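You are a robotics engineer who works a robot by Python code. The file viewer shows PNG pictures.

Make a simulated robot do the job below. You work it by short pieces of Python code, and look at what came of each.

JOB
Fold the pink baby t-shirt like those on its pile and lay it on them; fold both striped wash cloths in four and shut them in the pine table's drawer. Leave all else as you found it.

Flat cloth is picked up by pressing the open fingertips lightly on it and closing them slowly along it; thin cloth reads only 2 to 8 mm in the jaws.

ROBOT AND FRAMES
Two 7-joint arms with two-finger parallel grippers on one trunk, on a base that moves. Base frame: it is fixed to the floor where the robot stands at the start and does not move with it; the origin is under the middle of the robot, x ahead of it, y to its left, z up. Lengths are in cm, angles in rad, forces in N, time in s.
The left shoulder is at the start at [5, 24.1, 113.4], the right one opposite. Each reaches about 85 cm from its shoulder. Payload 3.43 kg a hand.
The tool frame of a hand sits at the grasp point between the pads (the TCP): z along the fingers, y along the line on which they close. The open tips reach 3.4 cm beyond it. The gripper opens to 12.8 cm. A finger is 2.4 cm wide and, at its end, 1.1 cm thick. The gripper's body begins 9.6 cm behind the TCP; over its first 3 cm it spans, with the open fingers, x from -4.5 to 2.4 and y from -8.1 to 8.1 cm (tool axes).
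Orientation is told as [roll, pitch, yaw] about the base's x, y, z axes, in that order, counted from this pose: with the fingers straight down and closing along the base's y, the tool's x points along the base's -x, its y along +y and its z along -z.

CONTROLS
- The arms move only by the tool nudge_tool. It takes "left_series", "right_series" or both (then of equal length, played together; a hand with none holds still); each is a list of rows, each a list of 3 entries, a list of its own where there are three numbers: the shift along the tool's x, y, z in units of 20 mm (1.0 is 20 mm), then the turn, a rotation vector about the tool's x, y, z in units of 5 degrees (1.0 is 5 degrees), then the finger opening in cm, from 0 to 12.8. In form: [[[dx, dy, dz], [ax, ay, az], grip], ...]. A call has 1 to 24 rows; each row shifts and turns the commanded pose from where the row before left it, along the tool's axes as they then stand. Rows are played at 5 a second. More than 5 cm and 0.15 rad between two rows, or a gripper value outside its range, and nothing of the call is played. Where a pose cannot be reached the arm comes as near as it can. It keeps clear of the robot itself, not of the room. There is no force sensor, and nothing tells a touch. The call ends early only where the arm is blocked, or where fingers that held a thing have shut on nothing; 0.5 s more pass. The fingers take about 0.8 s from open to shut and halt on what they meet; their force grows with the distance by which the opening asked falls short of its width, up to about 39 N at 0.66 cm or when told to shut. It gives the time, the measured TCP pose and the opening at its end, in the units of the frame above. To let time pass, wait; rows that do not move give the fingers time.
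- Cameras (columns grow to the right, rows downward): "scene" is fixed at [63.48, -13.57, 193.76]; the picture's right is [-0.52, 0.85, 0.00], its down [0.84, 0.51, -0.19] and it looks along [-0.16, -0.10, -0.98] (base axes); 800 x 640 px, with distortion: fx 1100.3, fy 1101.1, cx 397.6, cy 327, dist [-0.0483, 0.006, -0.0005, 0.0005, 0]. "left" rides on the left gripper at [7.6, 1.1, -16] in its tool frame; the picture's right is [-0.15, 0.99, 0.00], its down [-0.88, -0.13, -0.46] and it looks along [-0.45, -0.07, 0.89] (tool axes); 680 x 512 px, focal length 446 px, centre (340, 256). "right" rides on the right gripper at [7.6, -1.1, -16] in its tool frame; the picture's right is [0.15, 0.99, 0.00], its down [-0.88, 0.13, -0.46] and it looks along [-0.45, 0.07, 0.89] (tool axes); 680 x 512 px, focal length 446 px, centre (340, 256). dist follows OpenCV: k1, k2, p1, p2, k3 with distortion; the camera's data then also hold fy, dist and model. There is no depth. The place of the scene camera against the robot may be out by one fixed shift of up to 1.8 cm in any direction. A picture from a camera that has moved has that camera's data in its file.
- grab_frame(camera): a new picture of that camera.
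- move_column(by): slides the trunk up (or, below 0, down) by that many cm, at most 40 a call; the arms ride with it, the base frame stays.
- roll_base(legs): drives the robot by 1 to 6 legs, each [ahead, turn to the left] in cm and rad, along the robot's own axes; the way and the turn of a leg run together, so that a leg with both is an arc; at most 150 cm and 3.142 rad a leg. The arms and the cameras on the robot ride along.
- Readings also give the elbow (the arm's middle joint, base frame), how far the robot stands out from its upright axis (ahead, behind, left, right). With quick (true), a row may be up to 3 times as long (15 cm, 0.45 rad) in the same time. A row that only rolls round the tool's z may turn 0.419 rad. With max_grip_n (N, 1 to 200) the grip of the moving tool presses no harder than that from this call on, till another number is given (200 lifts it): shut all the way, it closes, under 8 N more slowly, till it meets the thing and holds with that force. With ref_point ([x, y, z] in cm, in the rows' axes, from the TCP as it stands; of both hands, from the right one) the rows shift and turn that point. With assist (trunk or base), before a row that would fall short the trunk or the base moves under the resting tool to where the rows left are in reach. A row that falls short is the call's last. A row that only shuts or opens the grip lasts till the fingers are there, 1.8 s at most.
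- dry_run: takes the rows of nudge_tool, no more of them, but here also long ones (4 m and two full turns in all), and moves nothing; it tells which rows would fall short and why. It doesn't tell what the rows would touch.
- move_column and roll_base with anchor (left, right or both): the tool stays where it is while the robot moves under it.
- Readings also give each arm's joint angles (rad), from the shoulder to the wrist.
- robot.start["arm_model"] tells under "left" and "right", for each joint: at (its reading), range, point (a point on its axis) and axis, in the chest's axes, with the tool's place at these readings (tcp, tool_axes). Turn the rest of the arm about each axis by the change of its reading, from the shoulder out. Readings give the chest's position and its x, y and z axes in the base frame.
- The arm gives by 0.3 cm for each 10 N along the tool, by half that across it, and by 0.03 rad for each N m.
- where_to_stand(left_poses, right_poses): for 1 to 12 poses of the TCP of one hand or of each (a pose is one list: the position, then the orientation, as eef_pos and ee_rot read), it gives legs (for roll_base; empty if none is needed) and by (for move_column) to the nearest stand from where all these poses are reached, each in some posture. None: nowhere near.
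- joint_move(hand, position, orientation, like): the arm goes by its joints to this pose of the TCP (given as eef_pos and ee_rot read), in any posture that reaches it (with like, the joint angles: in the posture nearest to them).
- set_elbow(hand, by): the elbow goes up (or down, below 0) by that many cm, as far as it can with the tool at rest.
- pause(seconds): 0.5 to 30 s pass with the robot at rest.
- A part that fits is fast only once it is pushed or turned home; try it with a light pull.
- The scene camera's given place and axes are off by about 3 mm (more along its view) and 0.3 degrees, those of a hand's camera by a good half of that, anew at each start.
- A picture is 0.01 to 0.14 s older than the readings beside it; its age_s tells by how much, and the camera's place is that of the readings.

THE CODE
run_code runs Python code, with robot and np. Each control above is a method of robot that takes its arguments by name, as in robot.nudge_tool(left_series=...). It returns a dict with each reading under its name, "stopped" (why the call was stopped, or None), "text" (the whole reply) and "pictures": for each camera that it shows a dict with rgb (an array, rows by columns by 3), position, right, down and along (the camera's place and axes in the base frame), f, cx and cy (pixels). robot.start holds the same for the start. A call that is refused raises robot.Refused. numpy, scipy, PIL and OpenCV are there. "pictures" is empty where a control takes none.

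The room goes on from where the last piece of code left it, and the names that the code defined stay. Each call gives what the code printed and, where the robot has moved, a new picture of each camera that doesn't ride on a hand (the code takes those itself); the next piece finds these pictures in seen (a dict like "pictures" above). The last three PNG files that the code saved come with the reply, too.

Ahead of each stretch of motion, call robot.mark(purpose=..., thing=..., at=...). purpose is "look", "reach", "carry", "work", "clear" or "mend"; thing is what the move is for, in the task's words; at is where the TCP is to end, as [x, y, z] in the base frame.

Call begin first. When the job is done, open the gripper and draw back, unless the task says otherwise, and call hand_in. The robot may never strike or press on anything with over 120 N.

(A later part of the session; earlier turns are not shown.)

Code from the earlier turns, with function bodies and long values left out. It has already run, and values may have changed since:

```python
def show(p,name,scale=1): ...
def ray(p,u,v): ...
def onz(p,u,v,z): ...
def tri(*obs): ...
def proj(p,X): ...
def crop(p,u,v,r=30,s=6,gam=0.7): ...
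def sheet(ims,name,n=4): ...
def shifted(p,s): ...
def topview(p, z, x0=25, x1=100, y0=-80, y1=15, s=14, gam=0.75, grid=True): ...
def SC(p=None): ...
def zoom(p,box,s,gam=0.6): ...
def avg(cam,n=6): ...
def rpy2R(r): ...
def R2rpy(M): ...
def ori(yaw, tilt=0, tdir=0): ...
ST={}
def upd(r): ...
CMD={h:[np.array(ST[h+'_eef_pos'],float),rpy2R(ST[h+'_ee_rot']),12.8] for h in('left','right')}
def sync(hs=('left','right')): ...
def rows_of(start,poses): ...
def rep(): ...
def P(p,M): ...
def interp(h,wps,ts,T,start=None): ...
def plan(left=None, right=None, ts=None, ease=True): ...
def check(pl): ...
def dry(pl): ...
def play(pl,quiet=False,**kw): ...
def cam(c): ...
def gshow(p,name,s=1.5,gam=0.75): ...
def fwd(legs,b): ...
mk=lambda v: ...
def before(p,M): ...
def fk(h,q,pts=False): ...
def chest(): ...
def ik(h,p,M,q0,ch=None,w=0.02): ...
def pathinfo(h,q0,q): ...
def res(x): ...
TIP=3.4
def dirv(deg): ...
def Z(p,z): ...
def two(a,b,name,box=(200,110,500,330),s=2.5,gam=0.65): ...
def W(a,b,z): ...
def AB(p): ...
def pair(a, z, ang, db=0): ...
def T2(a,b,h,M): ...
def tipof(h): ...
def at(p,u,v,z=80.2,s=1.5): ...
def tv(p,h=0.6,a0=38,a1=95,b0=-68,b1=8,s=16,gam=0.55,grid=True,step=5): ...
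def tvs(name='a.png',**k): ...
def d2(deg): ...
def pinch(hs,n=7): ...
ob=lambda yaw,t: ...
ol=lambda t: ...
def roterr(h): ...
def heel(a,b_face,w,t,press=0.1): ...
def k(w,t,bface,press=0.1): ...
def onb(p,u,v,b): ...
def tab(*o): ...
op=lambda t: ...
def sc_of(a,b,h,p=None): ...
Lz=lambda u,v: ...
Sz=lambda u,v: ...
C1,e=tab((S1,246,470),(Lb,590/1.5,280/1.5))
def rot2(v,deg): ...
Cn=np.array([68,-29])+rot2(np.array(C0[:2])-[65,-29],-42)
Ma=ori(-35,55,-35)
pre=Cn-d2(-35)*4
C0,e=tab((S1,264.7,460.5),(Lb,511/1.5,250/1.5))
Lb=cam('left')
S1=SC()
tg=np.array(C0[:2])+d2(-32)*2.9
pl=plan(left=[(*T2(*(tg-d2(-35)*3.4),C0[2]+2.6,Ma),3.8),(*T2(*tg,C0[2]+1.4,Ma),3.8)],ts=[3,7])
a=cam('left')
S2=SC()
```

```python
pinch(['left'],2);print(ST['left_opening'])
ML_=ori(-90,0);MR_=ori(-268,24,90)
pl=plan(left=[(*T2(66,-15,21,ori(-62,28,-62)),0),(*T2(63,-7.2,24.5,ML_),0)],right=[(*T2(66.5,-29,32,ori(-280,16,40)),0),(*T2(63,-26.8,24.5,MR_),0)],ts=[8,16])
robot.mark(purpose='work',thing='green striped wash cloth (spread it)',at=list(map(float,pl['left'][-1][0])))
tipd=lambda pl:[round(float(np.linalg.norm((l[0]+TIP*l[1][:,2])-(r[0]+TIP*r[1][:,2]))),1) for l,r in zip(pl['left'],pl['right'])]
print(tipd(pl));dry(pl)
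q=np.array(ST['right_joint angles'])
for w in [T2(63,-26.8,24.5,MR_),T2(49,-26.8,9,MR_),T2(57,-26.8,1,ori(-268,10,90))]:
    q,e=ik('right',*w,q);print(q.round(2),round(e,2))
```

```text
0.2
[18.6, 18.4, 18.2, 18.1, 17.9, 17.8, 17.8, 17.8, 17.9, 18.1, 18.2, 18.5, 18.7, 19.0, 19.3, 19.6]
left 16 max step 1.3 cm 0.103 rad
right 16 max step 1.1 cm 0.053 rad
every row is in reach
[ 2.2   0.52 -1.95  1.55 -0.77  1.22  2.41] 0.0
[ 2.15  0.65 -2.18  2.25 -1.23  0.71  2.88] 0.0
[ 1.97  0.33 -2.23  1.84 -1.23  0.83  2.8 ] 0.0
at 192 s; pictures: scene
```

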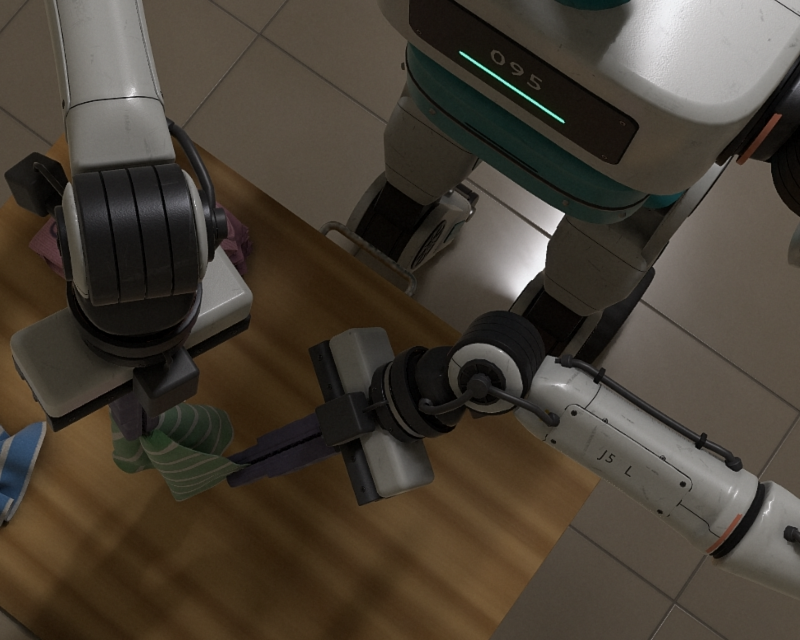

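```python
play(pl)
Lb=cam('left');Rb=cam('right');S1=SC();gshow(Lb,'l.png');gshow(Rb,'r.png')
```

```text
left [62.23, -12.26, 107.93] err [0.02 0.03 0.01] rot err 0.3 open 0.2 q [1.976, 0.552, -1.567, 1.503, 1.902, -1.805, -0.588] elb [46.5, 12.2, 123.9]
right [60.4, -33.02, 107.69] err [-0.1   0.19  0.06] rot err 0.2 open 0.16 q [2.192, 0.522, -1.944, 1.553, -0.778, 1.22, 2.416] elb [38.4, -64.0, 128.7]
t 195.4 base [13.69, -23.97, -0.073] chest [13.4, -24.0, 113.1] stopped None
at 195 s; pictures: scene, l.png, r.png
```

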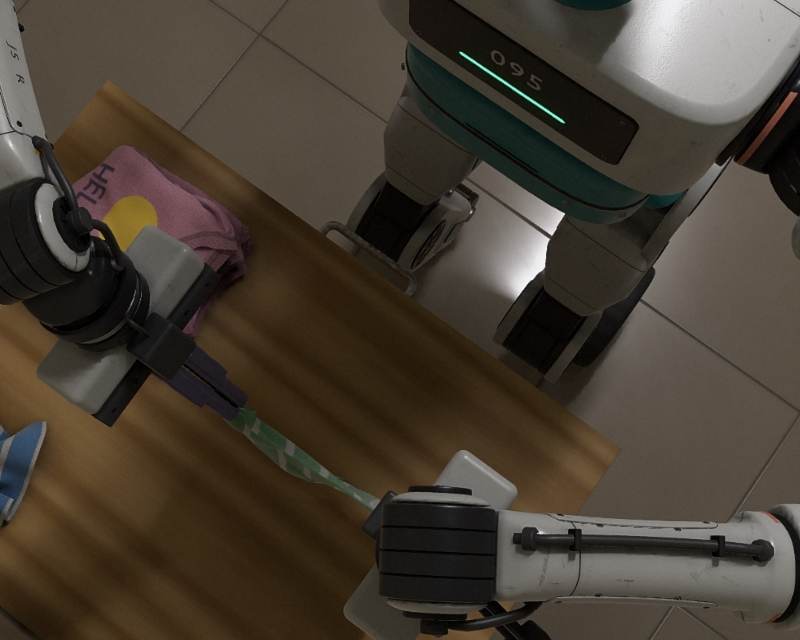

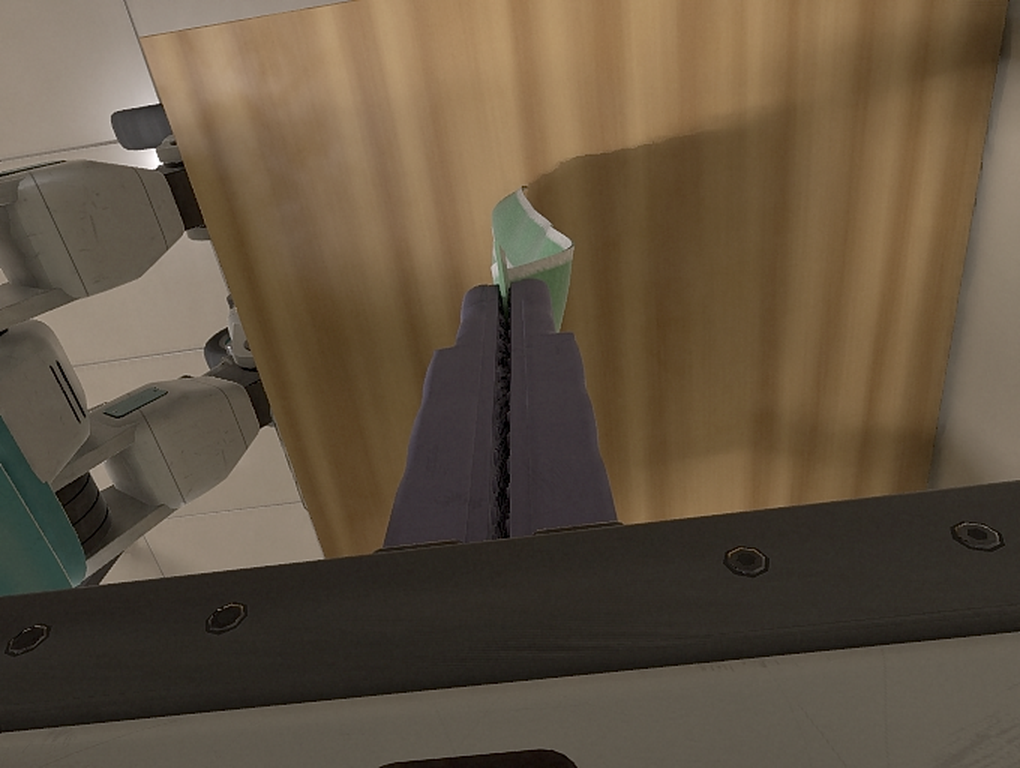

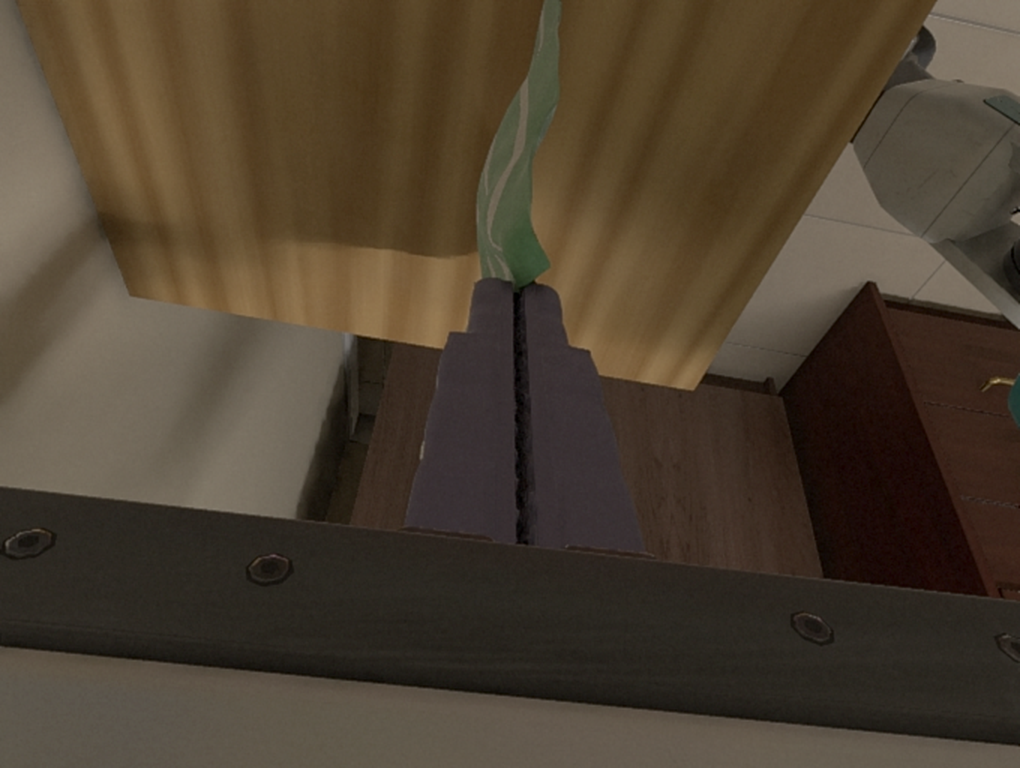

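```python
print(onb(Lb,523/1.5,187/1.5,-5.7))
ks=[(60.8,22.6),(55.5,17),(50,10.6)]
pl=plan(left=[(*T2(a,-7.2,h,ML_),0) for a,h in ks],right=[(*T2(a,-26.8,h-0.2,ori(-265,22,90)),0) for a,h in ks],ts=[3,8,13])
robot.mark(purpose='work',thing='green striped wash cloth (fold in half)',at=list(map(float,pl['left'][-1][0])))
dry(pl);play(pl)
Lb=cam('left');Rb=cam('right');gshow(Lb,'l.png');S1=tvs(h=0.2,a0=40,a1=72,b0=-38,b1=4,s=26)
```

```text
[63.91 -5.7  11.39]
left 13 max step 2.0 cm 0.000 rad
right 13 max step 2.0 cm 0.020 rad
every row is in reach
left [49.3, -11.23, 93.99] err [ 0.05  0.01 -0.03] rot err 0.3 open 0.2 q [1.822, 0.787, -1.681, 2.199, 1.751, -1.524, -0.178] elb [44.4, 18.4, 118.7]
right [47.58, -31.9, 93.58] err [0.03 0.14 0.01] rot err 0.4 open 0.16 q [2.208, 0.606, -2.182, 2.194, -1.119, 0.744, 2.763] elb [37.1, -66.39, 127.9]
t 198.5 base [13.69, -23.96, -0.073] chest [13.41, -24.02, 113.09] stopped None
at 199 s; pictures: scene, l.png, a.png
```

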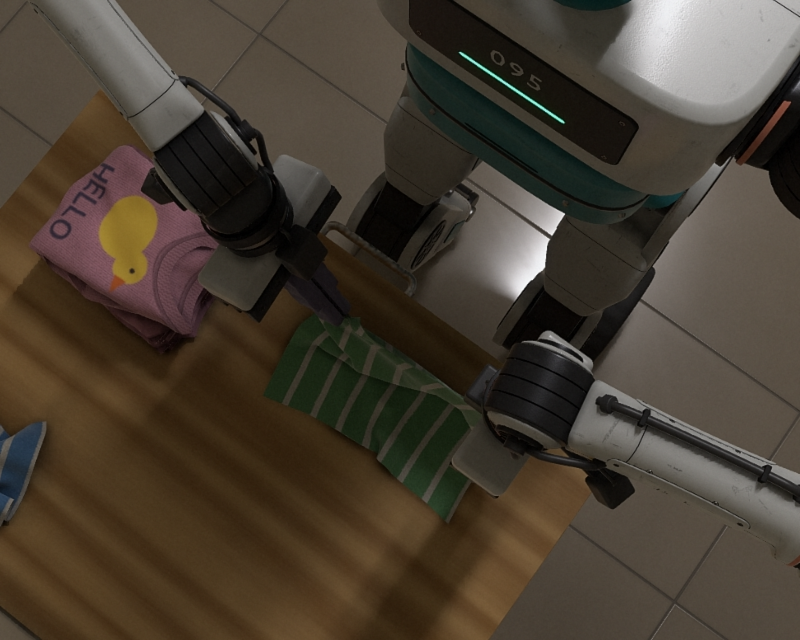

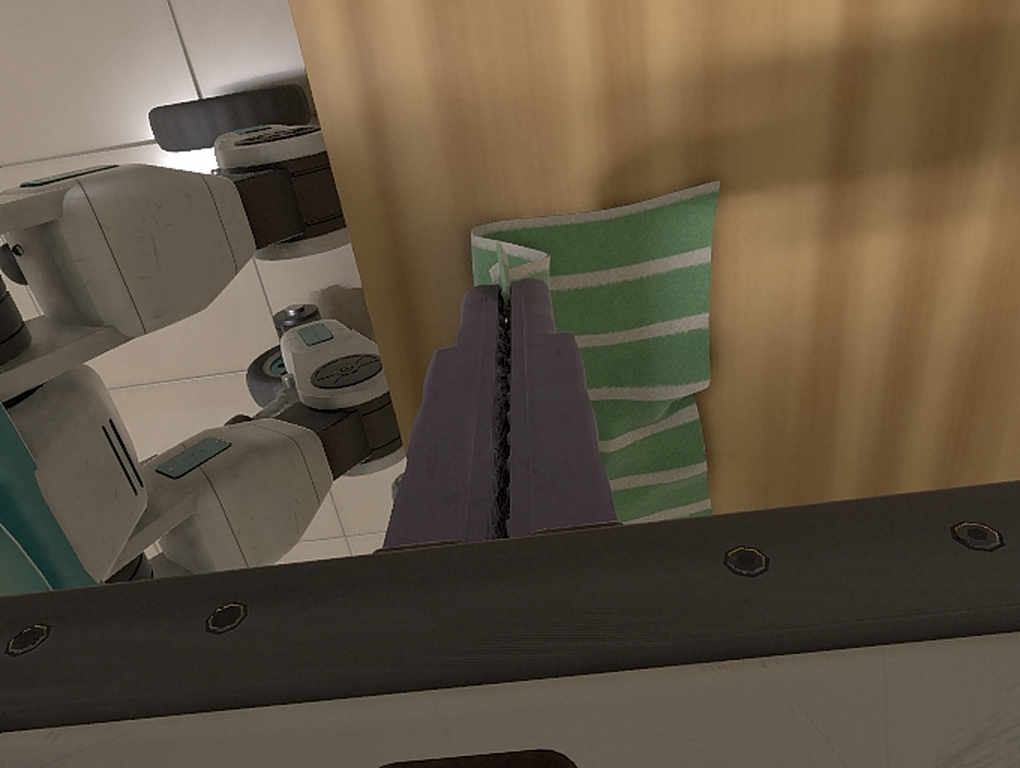

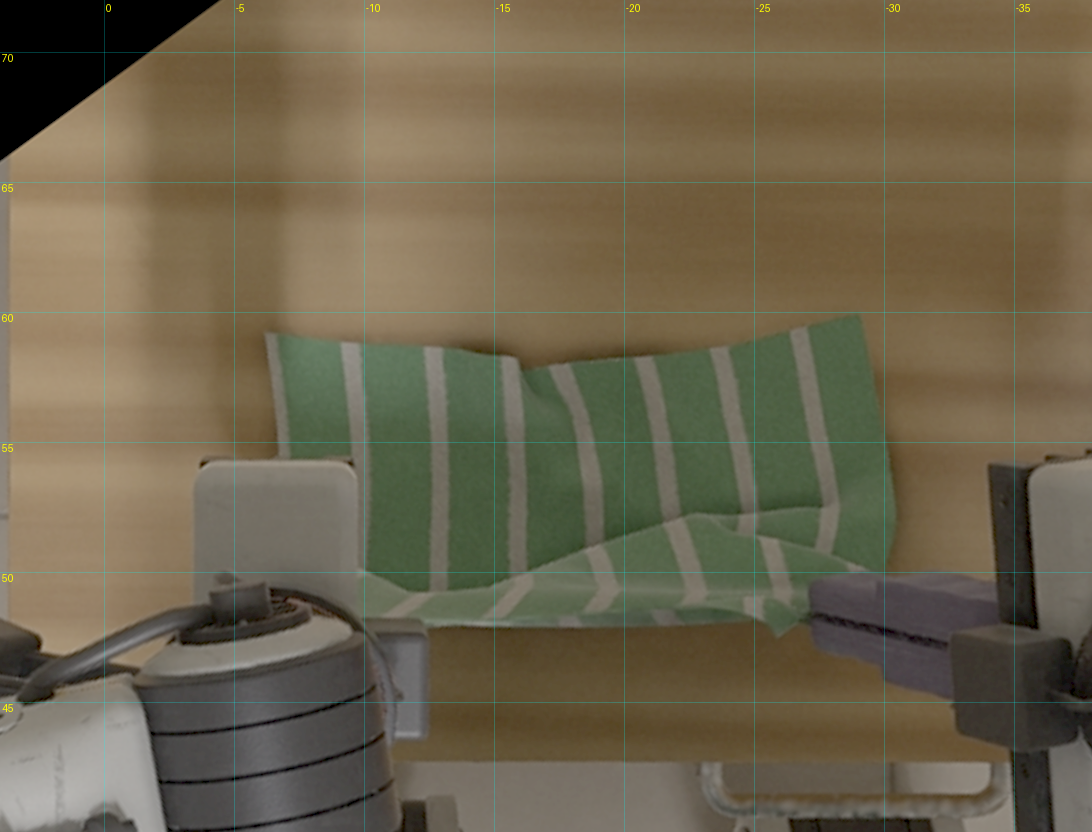

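```python
pl=plan(left=[(*T2(53,-7.2,7.2,ori(-90,6,180)),0),(*T2(55.8,-7.2,1.3,ori(-90,12,180)),0)],right=[(*T2(53.1,-26.8,7.0,ori(-266,14,110)),0),(*T2(56.1,-26.7,1.3,ori(-268,14,150)),0)],ts=[5,11])
dry(pl);play(pl)
two(cam('left'),cam('right'),'h.png',box=(80,20,580,380),s=1.6);S1=tvs(h=0.4,a0=40,a1=72,b0=-38,b1=4,s=26)
```

```text
left 11 max step 1.3 cm 0.025 rad
right 11 max step 1.2 cm 0.042 rad
every row is in reach
left [55.79, -11.72, 84.67] err [0.05 0.05 0.02] rot err 0.4 open 0.2 q [1.616, 0.632, -1.789, 1.745, 1.756, -1.473, -0.492] elb [47.6, 14.3, 113.6]
right [54.35, -31.46, 84.65] err [-0.07  0.18  0.03] rot err 0.3 open 0.2 q [1.906, 0.271, -2.187, 1.621, -0.946, 1.042, 2.559] elb [45.0, -57.3, 121.6]
t 201.4 base [13.69, -23.97, -0.073] chest [13.4, -24.02, 112.8] stopped None
at 201 s; pictures: scene, h.png, a.png
```

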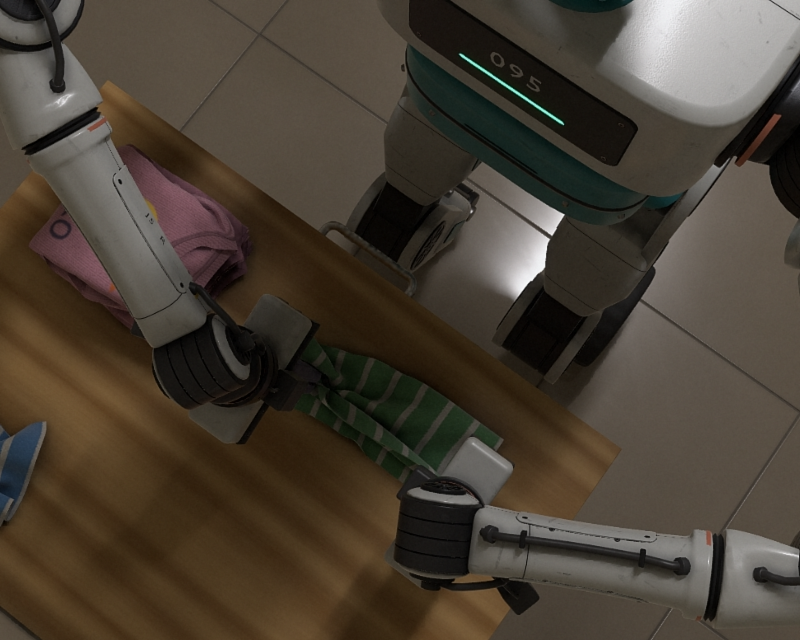

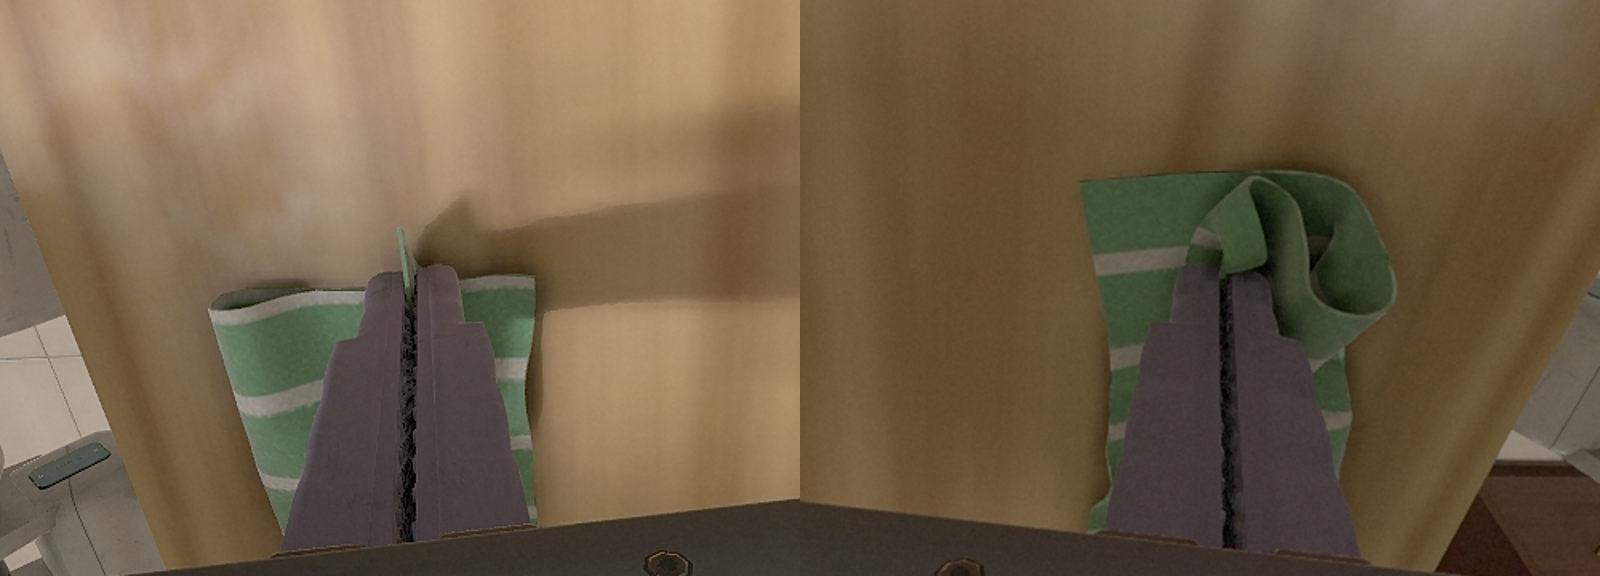

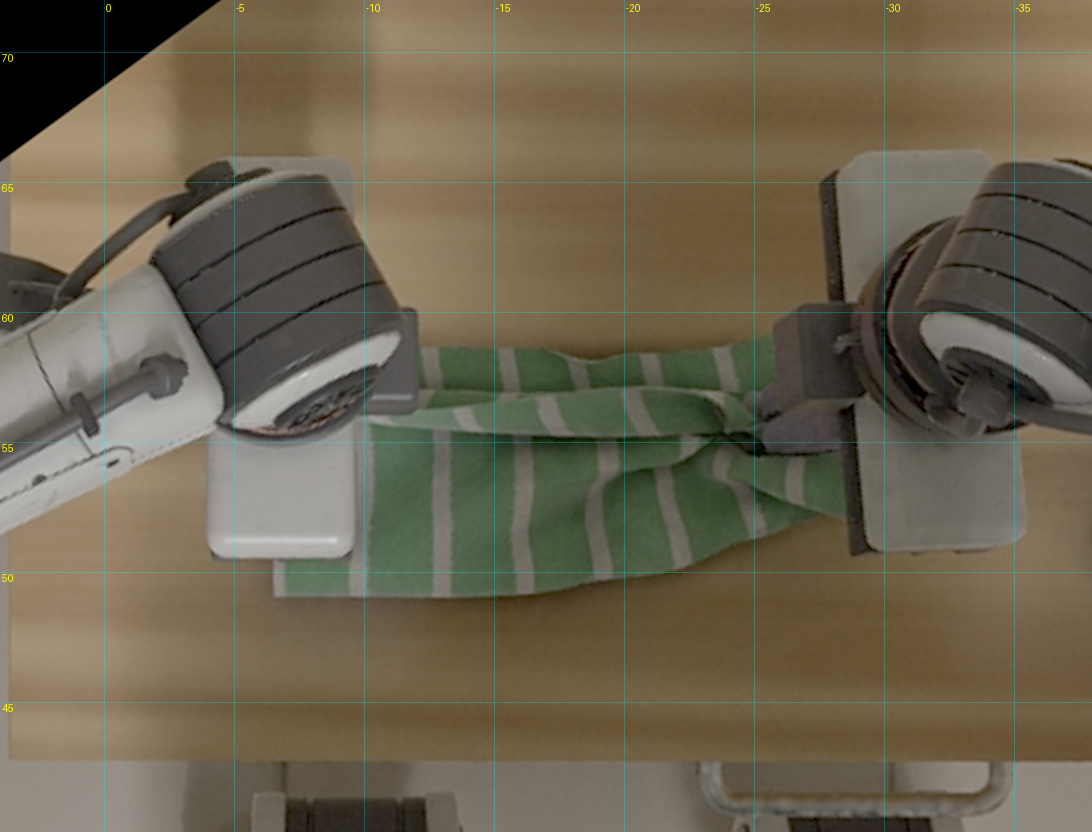

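```python
robot.mark(purpose='mend',thing='green striped wash cloth (slack in the fold)',at=list(map(float,T2(56,-7.2,1.2,ML_)[0])))
pl=plan(left=[(*T2(50.5,-7.1,7,ori(-90,8,150)),0),(*T2(44.5,-7.1,8.0,ori(-90,10,130)),0)],right=[(*T2(50.7,-26.9,7,ori(-264,22,115)),0),(*T2(44.8,-27.0,8.0,ori(-262,28,105)),0)],ts=[6,11])
dry(pl);play(pl)
two(cam('left'),cam('right'),'h.png',box=(80,20,580,380),s=1.6);S1=tvs(h=0.3,a0=38,a1=70,b0=-38,b1=4,s=26)
```

```text
left 11 max step 1.5 cm 0.022 rad
right 11 max step 1.5 cm 0.049 rad
every row is in reach
left [44.18, -11.1, 91.33] err [ 0.06  0.07 -0.04] rot err 0.2 open 0.2 q [1.785, 0.667, -1.752, 2.253, 1.782, -1.566, -0.024] elb [46.6, 15.3, 118.6]
right [42.7, -31.98, 91.02] err [-0.04  0.14 -0.  ] rot err 0.3 open 0.16 q [2.101, 0.702, -2.21, 2.299, -1.15, 0.67, 2.686] elb [37.0, -68.9, 125.0]
t 204.0 base [13.69, -23.96, -0.073] chest [13.42, -24.0, 113.53] stopped None
at 204 s; pictures: scene, h.png, a.png
```

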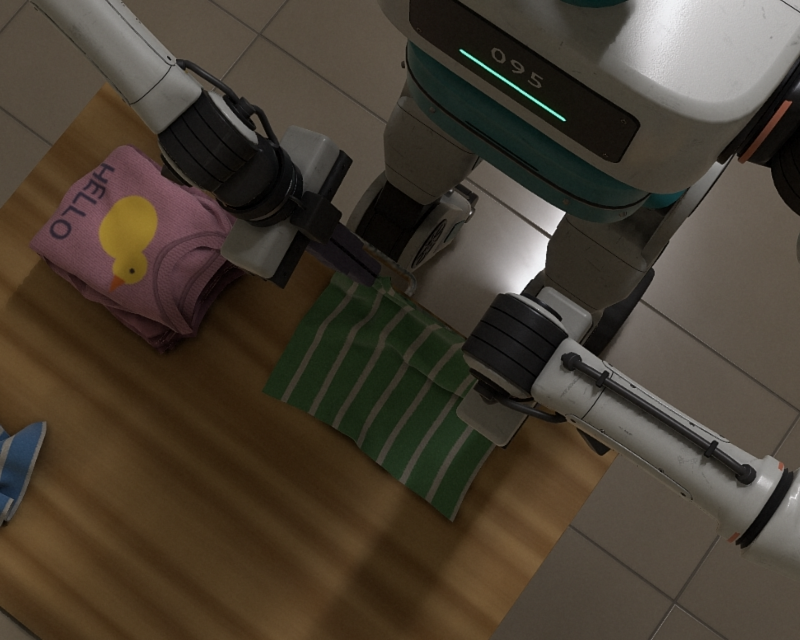

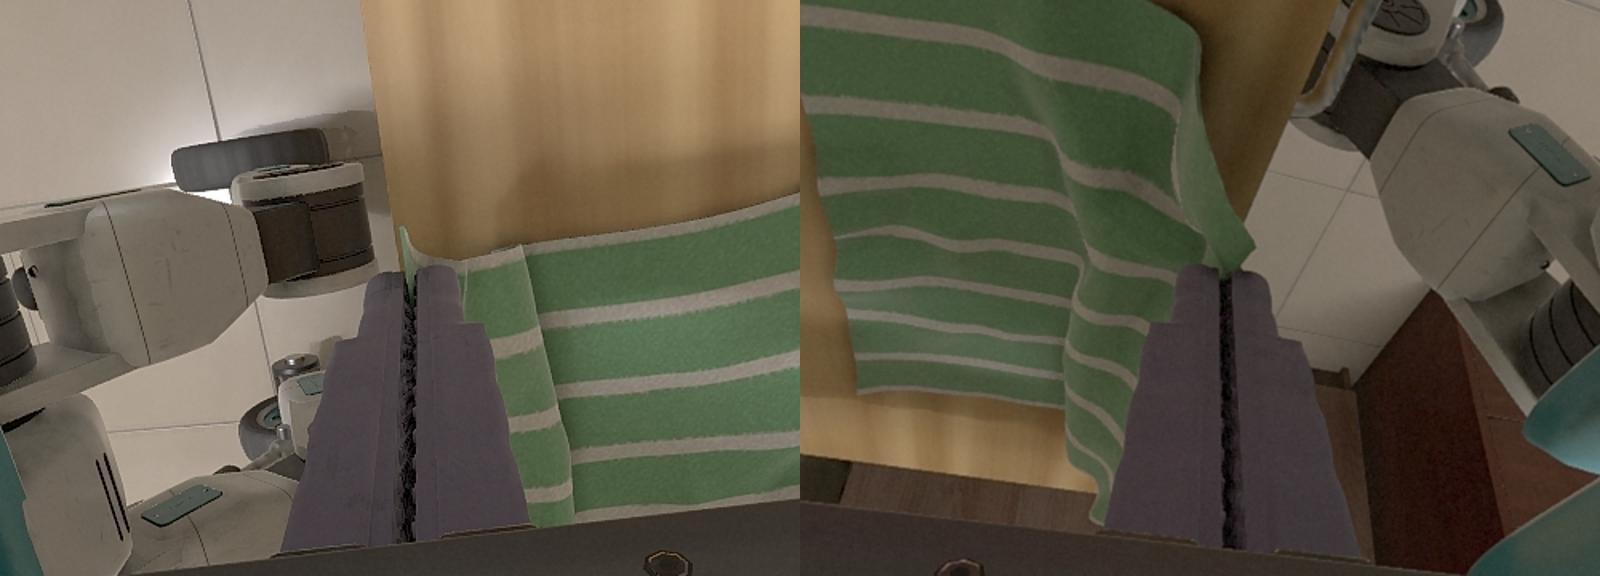

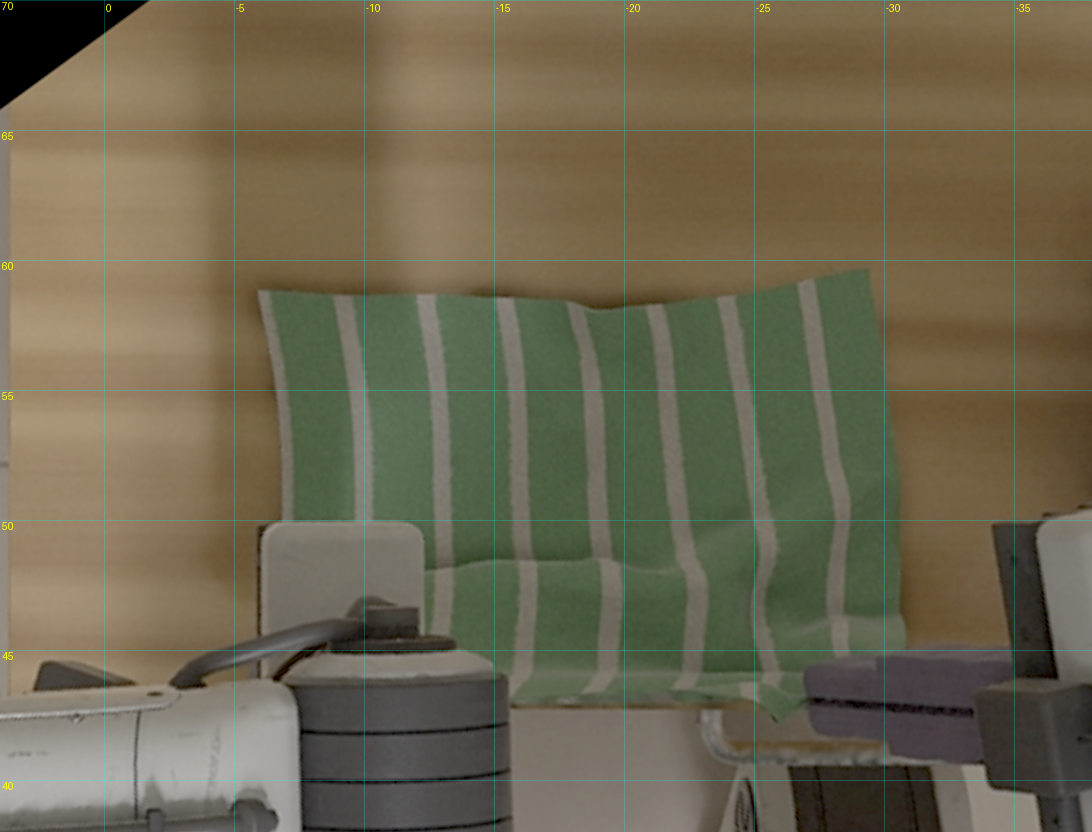

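```python
pl=plan(left=[(*T2(49,-7.1,7.0,ori(-90,16,160)),0),(*T2(53.5,-7.1,4.2,ori(-90,22,165)),0),(*T2(55.9,-7.1,1.2,ori(-90,22,165)),0)],
        right=[(*T2(49.2,-27,7.0,ori(-264,30,125)),0),(*T2(53.7,-26.9,4.2,ori(-266,32,135)),0),(*T2(56.3,-26.8,1.4,ori(-268,30,138)),0)],ts=[4,8,12])
robot.mark(purpose='work',thing='green striped wash cloth (fold in half)',at=list(map(float,pl['left'][-1][0])))
dry(pl);play(pl)
two(cam('left'),cam('right'),'h.png',box=(80,20,580,380),s=1.6);S1=tvs(h=0.5,a0=38,a1=70,b0=-38,b1=4,s=26)
```

```text
left 12 max step 1.8 cm 0.042 rad
right 12 max step 1.8 cm 0.051 rad
every row is in reach
left [56.42, -12.0, 84.38] err [0.08 0.05 0.01] rot err 0.2 open 0.2 q [1.576, 0.48, -1.806, 1.501, 1.848, -1.625, -0.581] elb [49.5, 10.0, 113.1]
right [55.16, -32.37, 84.46] err [0.06 0.15 0.1 ] rot err 0.4 open 0.2 q [1.73, 0.407, -2.089, 1.466, -0.782, 1.126, 2.26] elb [44.6, -61.3, 117.1]
t 206.9 base [13.69, -23.97, -0.073] chest [13.41, -24.01, 113.45] stopped None
at 207 s; pictures: scene, h.png, a.png
```

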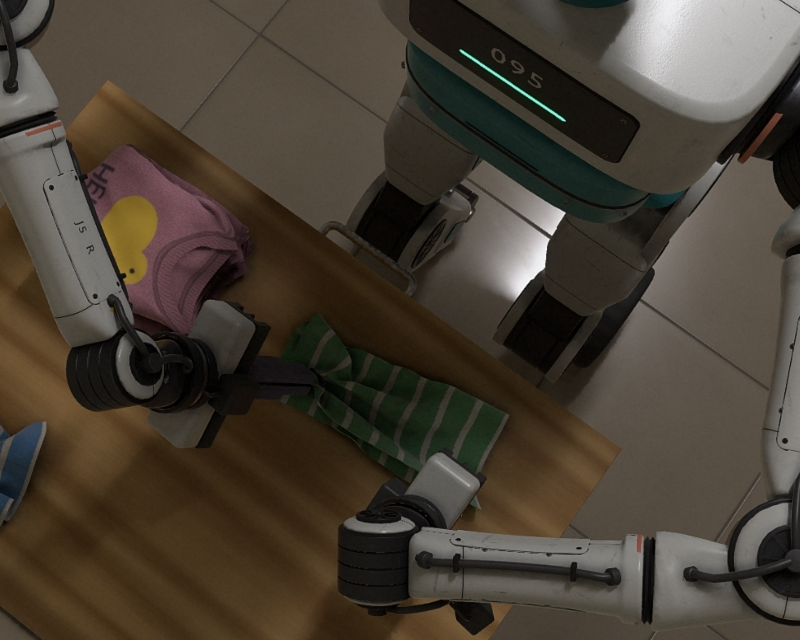

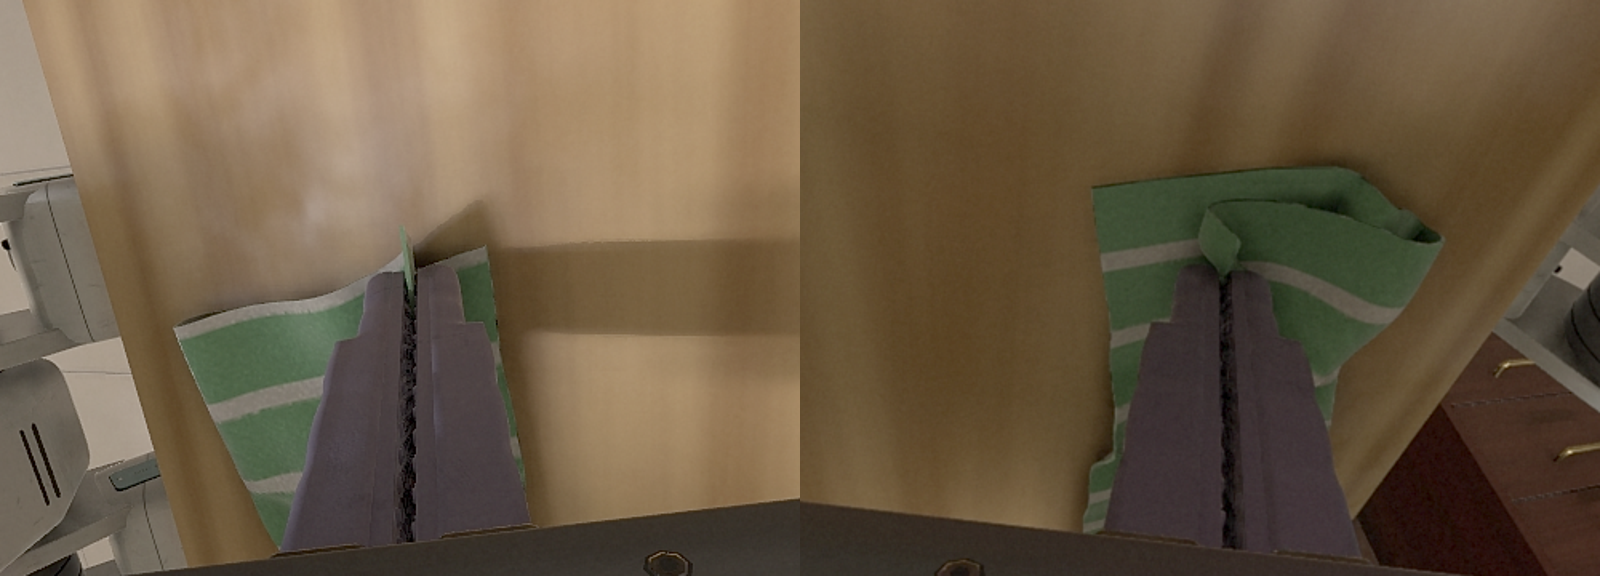

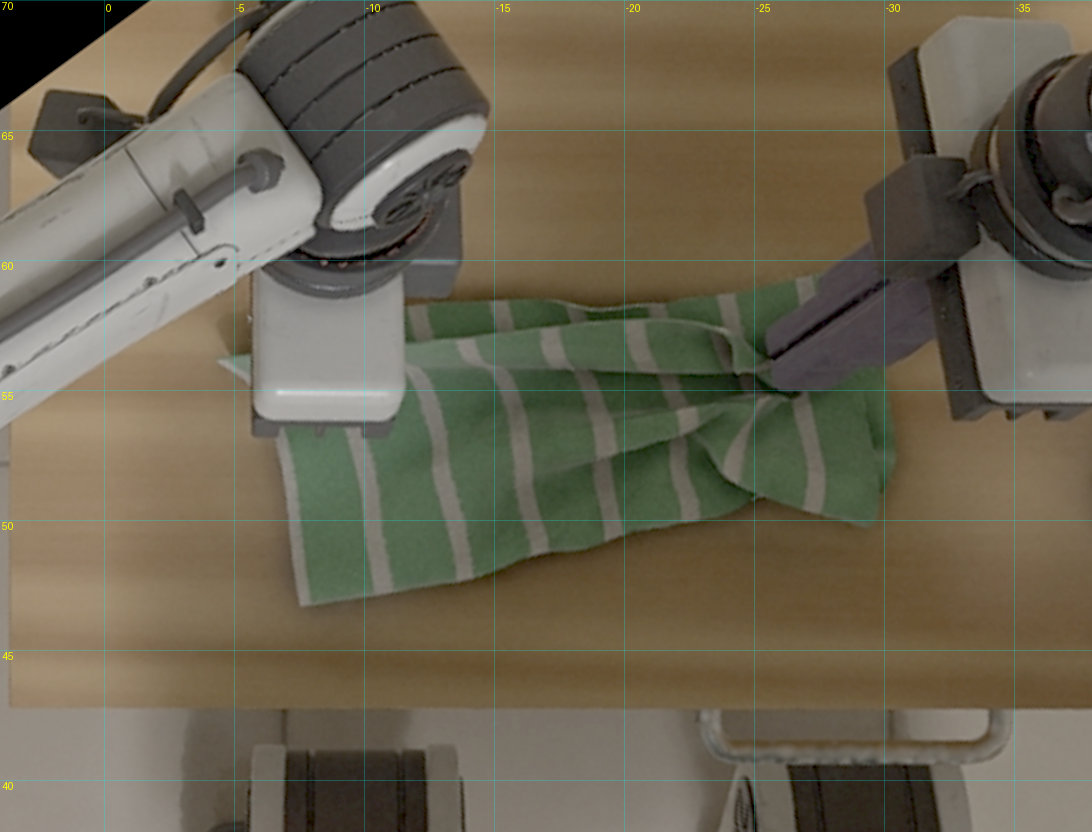

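```python
pl=plan(left=[(*T2(57.5,-7.1,1.3,ori(-90,12,165)),3.4),(*T2(60.8,-7.0,1.0,ori(-90,4,165)),3.4),(*T2(62,-2,10,ori(-90,10,-90)),3.4)],
        right=[(*T2(57.9,-26.9,1.3,ori(-268,16,125)),3.4),(*T2(61,-28.2,1.0,ori(-270,8,100)),3.4),(*T2(61.5,-30,10,ori(-262,12,100)),3.4)],ts=[5,9,14],ease=False)
robot.mark(purpose='clear',thing='green striped wash cloth',at=list(map(float,pl['right'][-1][0])))
dry(pl);play(pl)
Lb=cam('left');Rb=cam('right');two(Lb,Rb,'h.png',box=(80,20,620,380),s=1.5);S1=tvs(h=0.6,a0=38,a1=70,b0=-38,b1=4,s=26)
```

```text
left 14 max step 3.2 cm 0.041 rad
right 14 max step 2.8 cm 0.052 rad
every row is in reach
left [61.69, -6.45, 93.34] err [ 0.01 -0.01 -0.03] rot err 0.4 open 3.35 q [1.73, 0.89, -1.681, 1.766, 1.78, -1.431, -0.709] elb [42.8, 20.8, 116.6]
right [58.9, -35.47, 93.37] err [-0.03  0.13  0.02] rot err 0.5 open 3.39 q [2.072, 0.452, -2.147, 1.691, -0.988, 1.051, 2.396] elb [41.21, -62.4, 126.2]
t 210.2 base [13.69, -23.97, -0.073] chest [13.43, -24.03, 113.46] stopped None
at 210 s; pictures: scene, h.png, a.png
```

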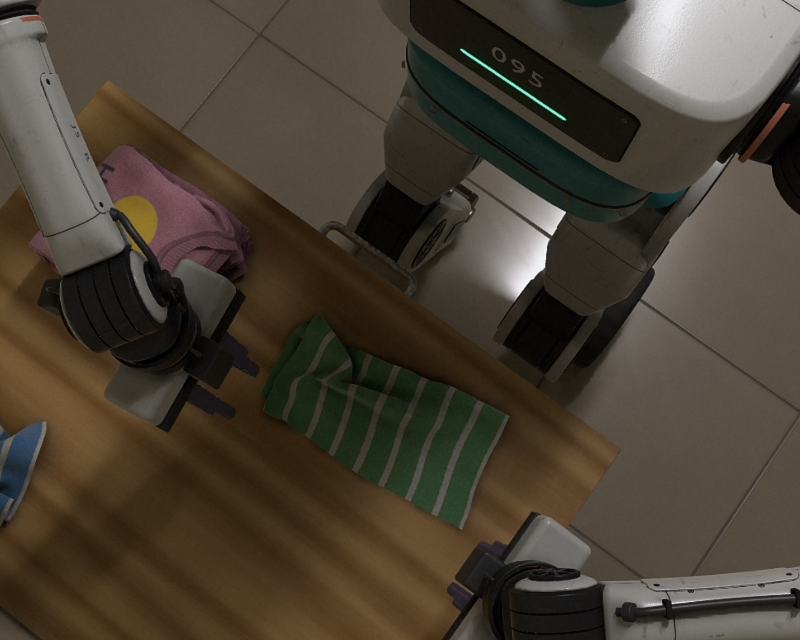

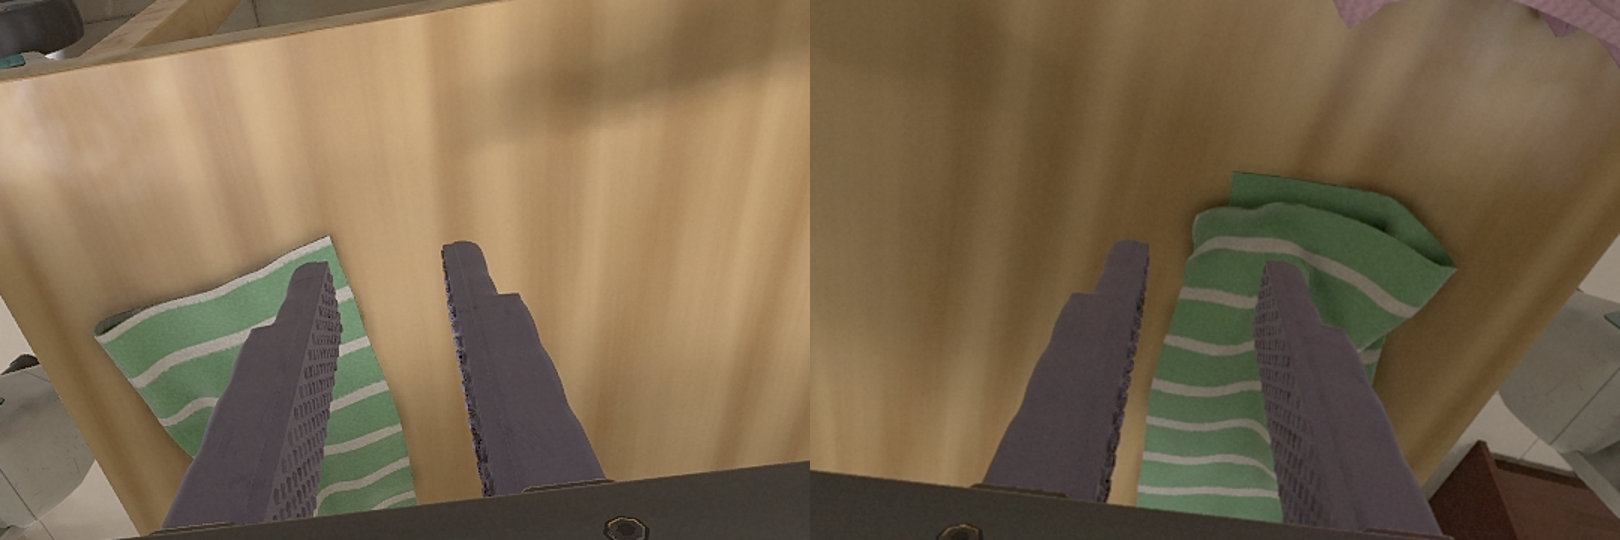

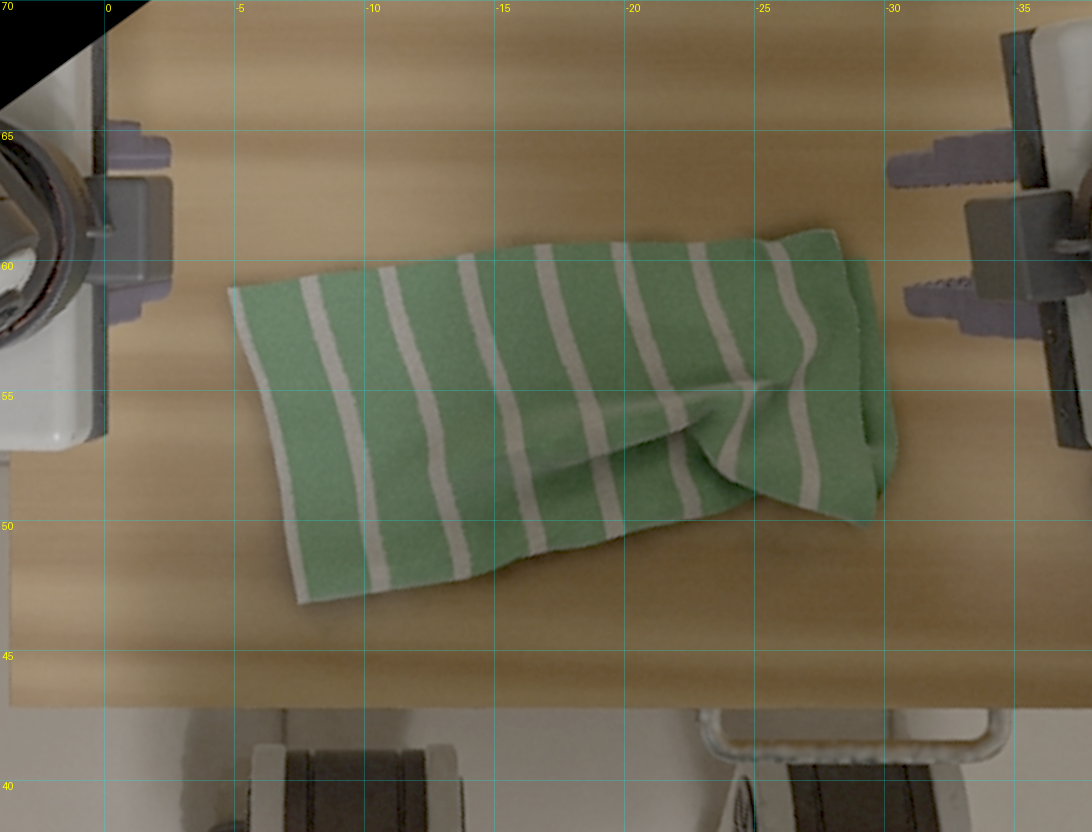

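```python
def sweep(w,af=57.3,b=-25.4,hf=0.0,hn=0.55):
    t=np.arctan2(hn-hf,w+1.1);M=ori(-268,np.degrees(t),180)
    return (*T2(af-w/2*np.cos(t),b,hf+(w/2+1.1)*np.sin(t),M),w)
s0=sweep(1.6)
pl=plan(right=[(s0[0]+[0,0,3],s0[1],1.6),s0],ts=[5,9])
robot.mark(purpose='work',thing='green striped wash cloth (smooth the fold)',at=list(map(float,sweep(10)[0])))
dry(pl);play(pl)
pl=plan(right=[sweep(w) for w in(3,5,7.5,10)],ts=[2,5,8,11],ease=False);play(pl)
gshow(cam('right'),'r.png');S1=tvs(h=0.6,a0=38,a1=70,b0=-38,b1=4,s=26)
```

```text
right 9 max step 2.3 cm 0.068 rad
every row is in reach
left [61.69, -6.45, 93.38] err [ 0.01 -0.01  0.01] rot err 0.4 open 3.35 q [1.73, 0.887, -1.681, 1.765, 1.78, -1.433, -0.709] elb [42.8, 20.7, 116.6]
right [55.0, -29.82, 83.94] err [0.06 0.14 0.21] rot err 0.5 open 1.56 q [1.902, 0.103, -2.232, 1.513, -0.934, 1.087, 2.604] elb [46.1, -52.4, 122.41]
t 212.3 base [13.69, -23.97, -0.073] chest [13.38, -24.01, 113.48] stopped None
left [61.7, -6.45, 93.36] err [ 0.02 -0.01 -0.01] rot err 0.4 open 3.35 q [1.73, 0.887, -1.681, 1.765, 1.78, -1.433, -0.709] elb [42.8, 20.7, 116.6]
right [50.41, -29.38, 83.88] err [0.17 0.2  0.16] rot err 0.4 open 9.95 q [2.059, 0.073, -2.299, 1.841, -1.098, 0.846, 2.922] elb [44.4, -51.4, 126.9]
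t 214.9 base [13.69, -23.97, -0.073] chest [13.41, -24.01, 113.47] stopped None
at 215 s; pictures: scene, r.png, a.png
```

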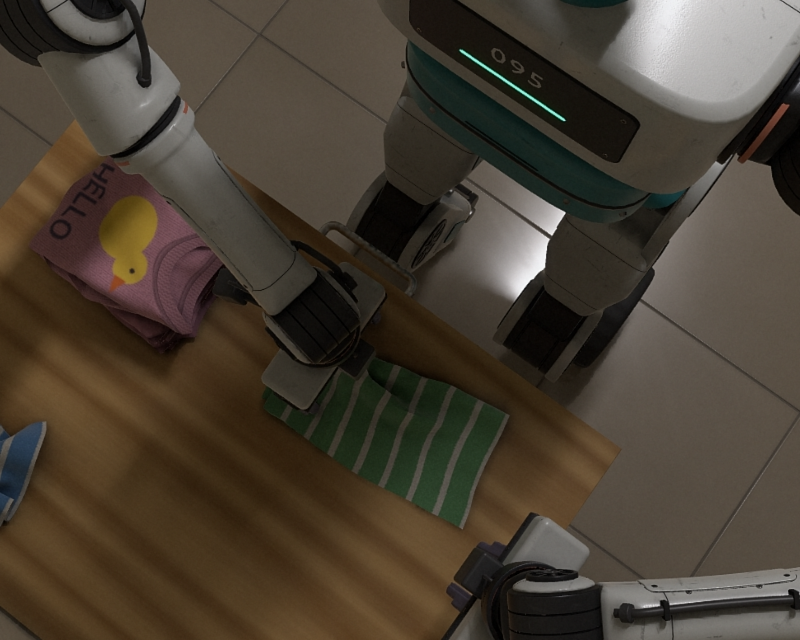

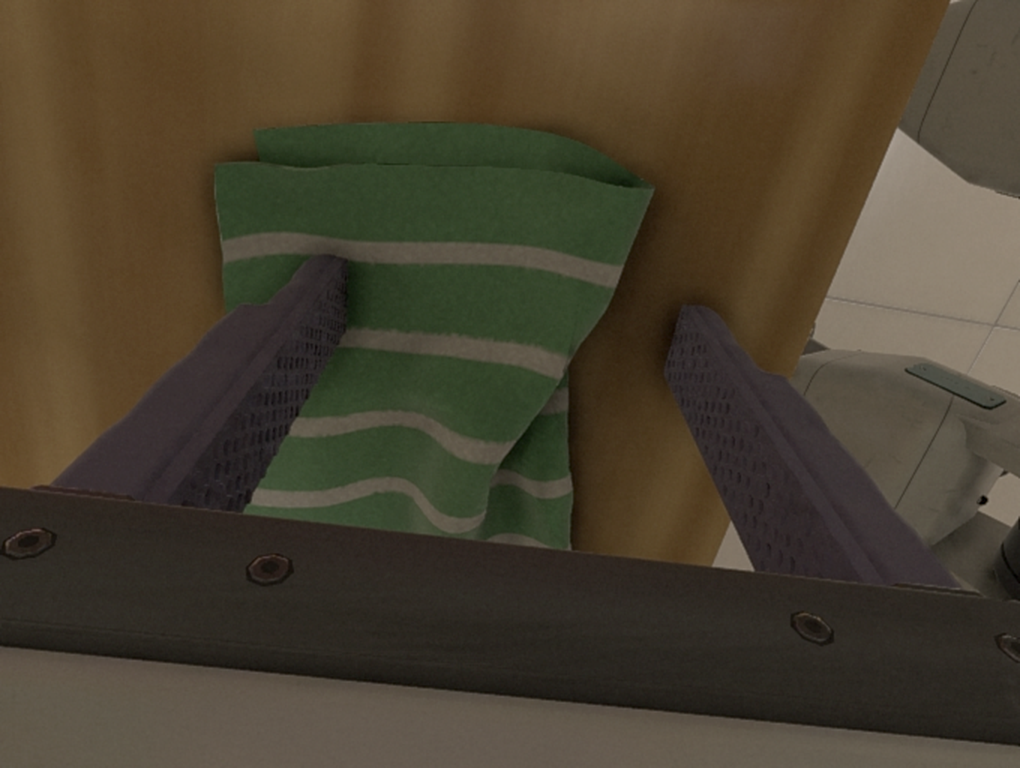

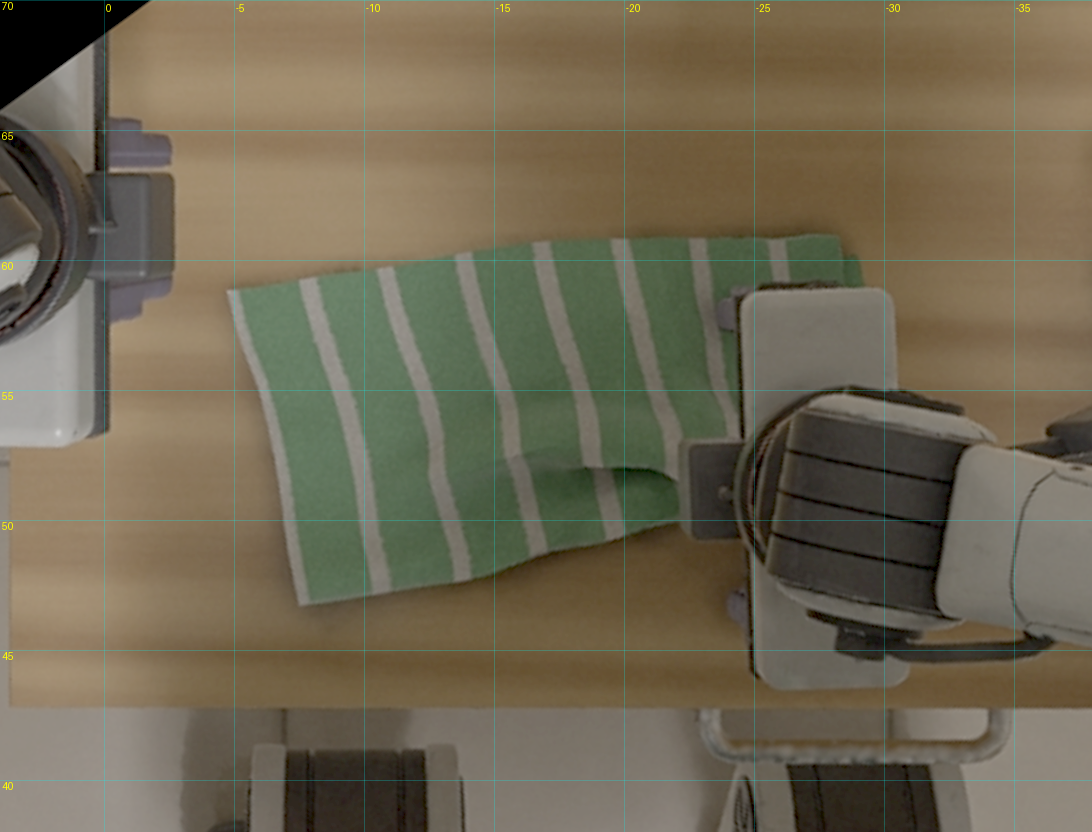

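```python
kw=dict(af=57.3,b=-19.6,hn=0.4)
s0=sweep(1.6,**kw);c=CMD['right']
pl=plan(right=[(c[0]+[0,0,2.5],None,9),(s0[0]+[0,0,3],s0[1],2.5),s0],ts=[3,9,13])
dry(pl);play(pl,quiet=True)
pl=plan(right=[sweep(w,**kw) for w in(3,5,7.5,10.5)],ts=[2,5,8,11],ease=False);play(pl)
gshow(cam('right'),'r.png');gshow(cam('left'),'l.png')
```

```text
right 13 max step 2.1 cm 0.019 rad
every row is in reach
left [61.71, -6.45, 93.36] err [ 0.03 -0.01 -0.01] rot err 0.4 open 3.35 q [1.73, 0.887, -1.681, 1.765, 1.78, -1.433, -0.709] elb [42.8, 20.7, 116.6]
right [50.53, -23.61, 83.8] err [0.12 0.16 0.16] rot err 0.6 open 10.53 q [2.035, -0.086, -2.248, 1.716, -1.052, 0.866, 2.976] elb [44.9, -46.4, 126.1]
t 220.3 base [13.69, -23.97, -0.073] chest [13.41, -24.02, 113.47] stopped None
at 220 s; pictures: scene, r.png, l.png
```

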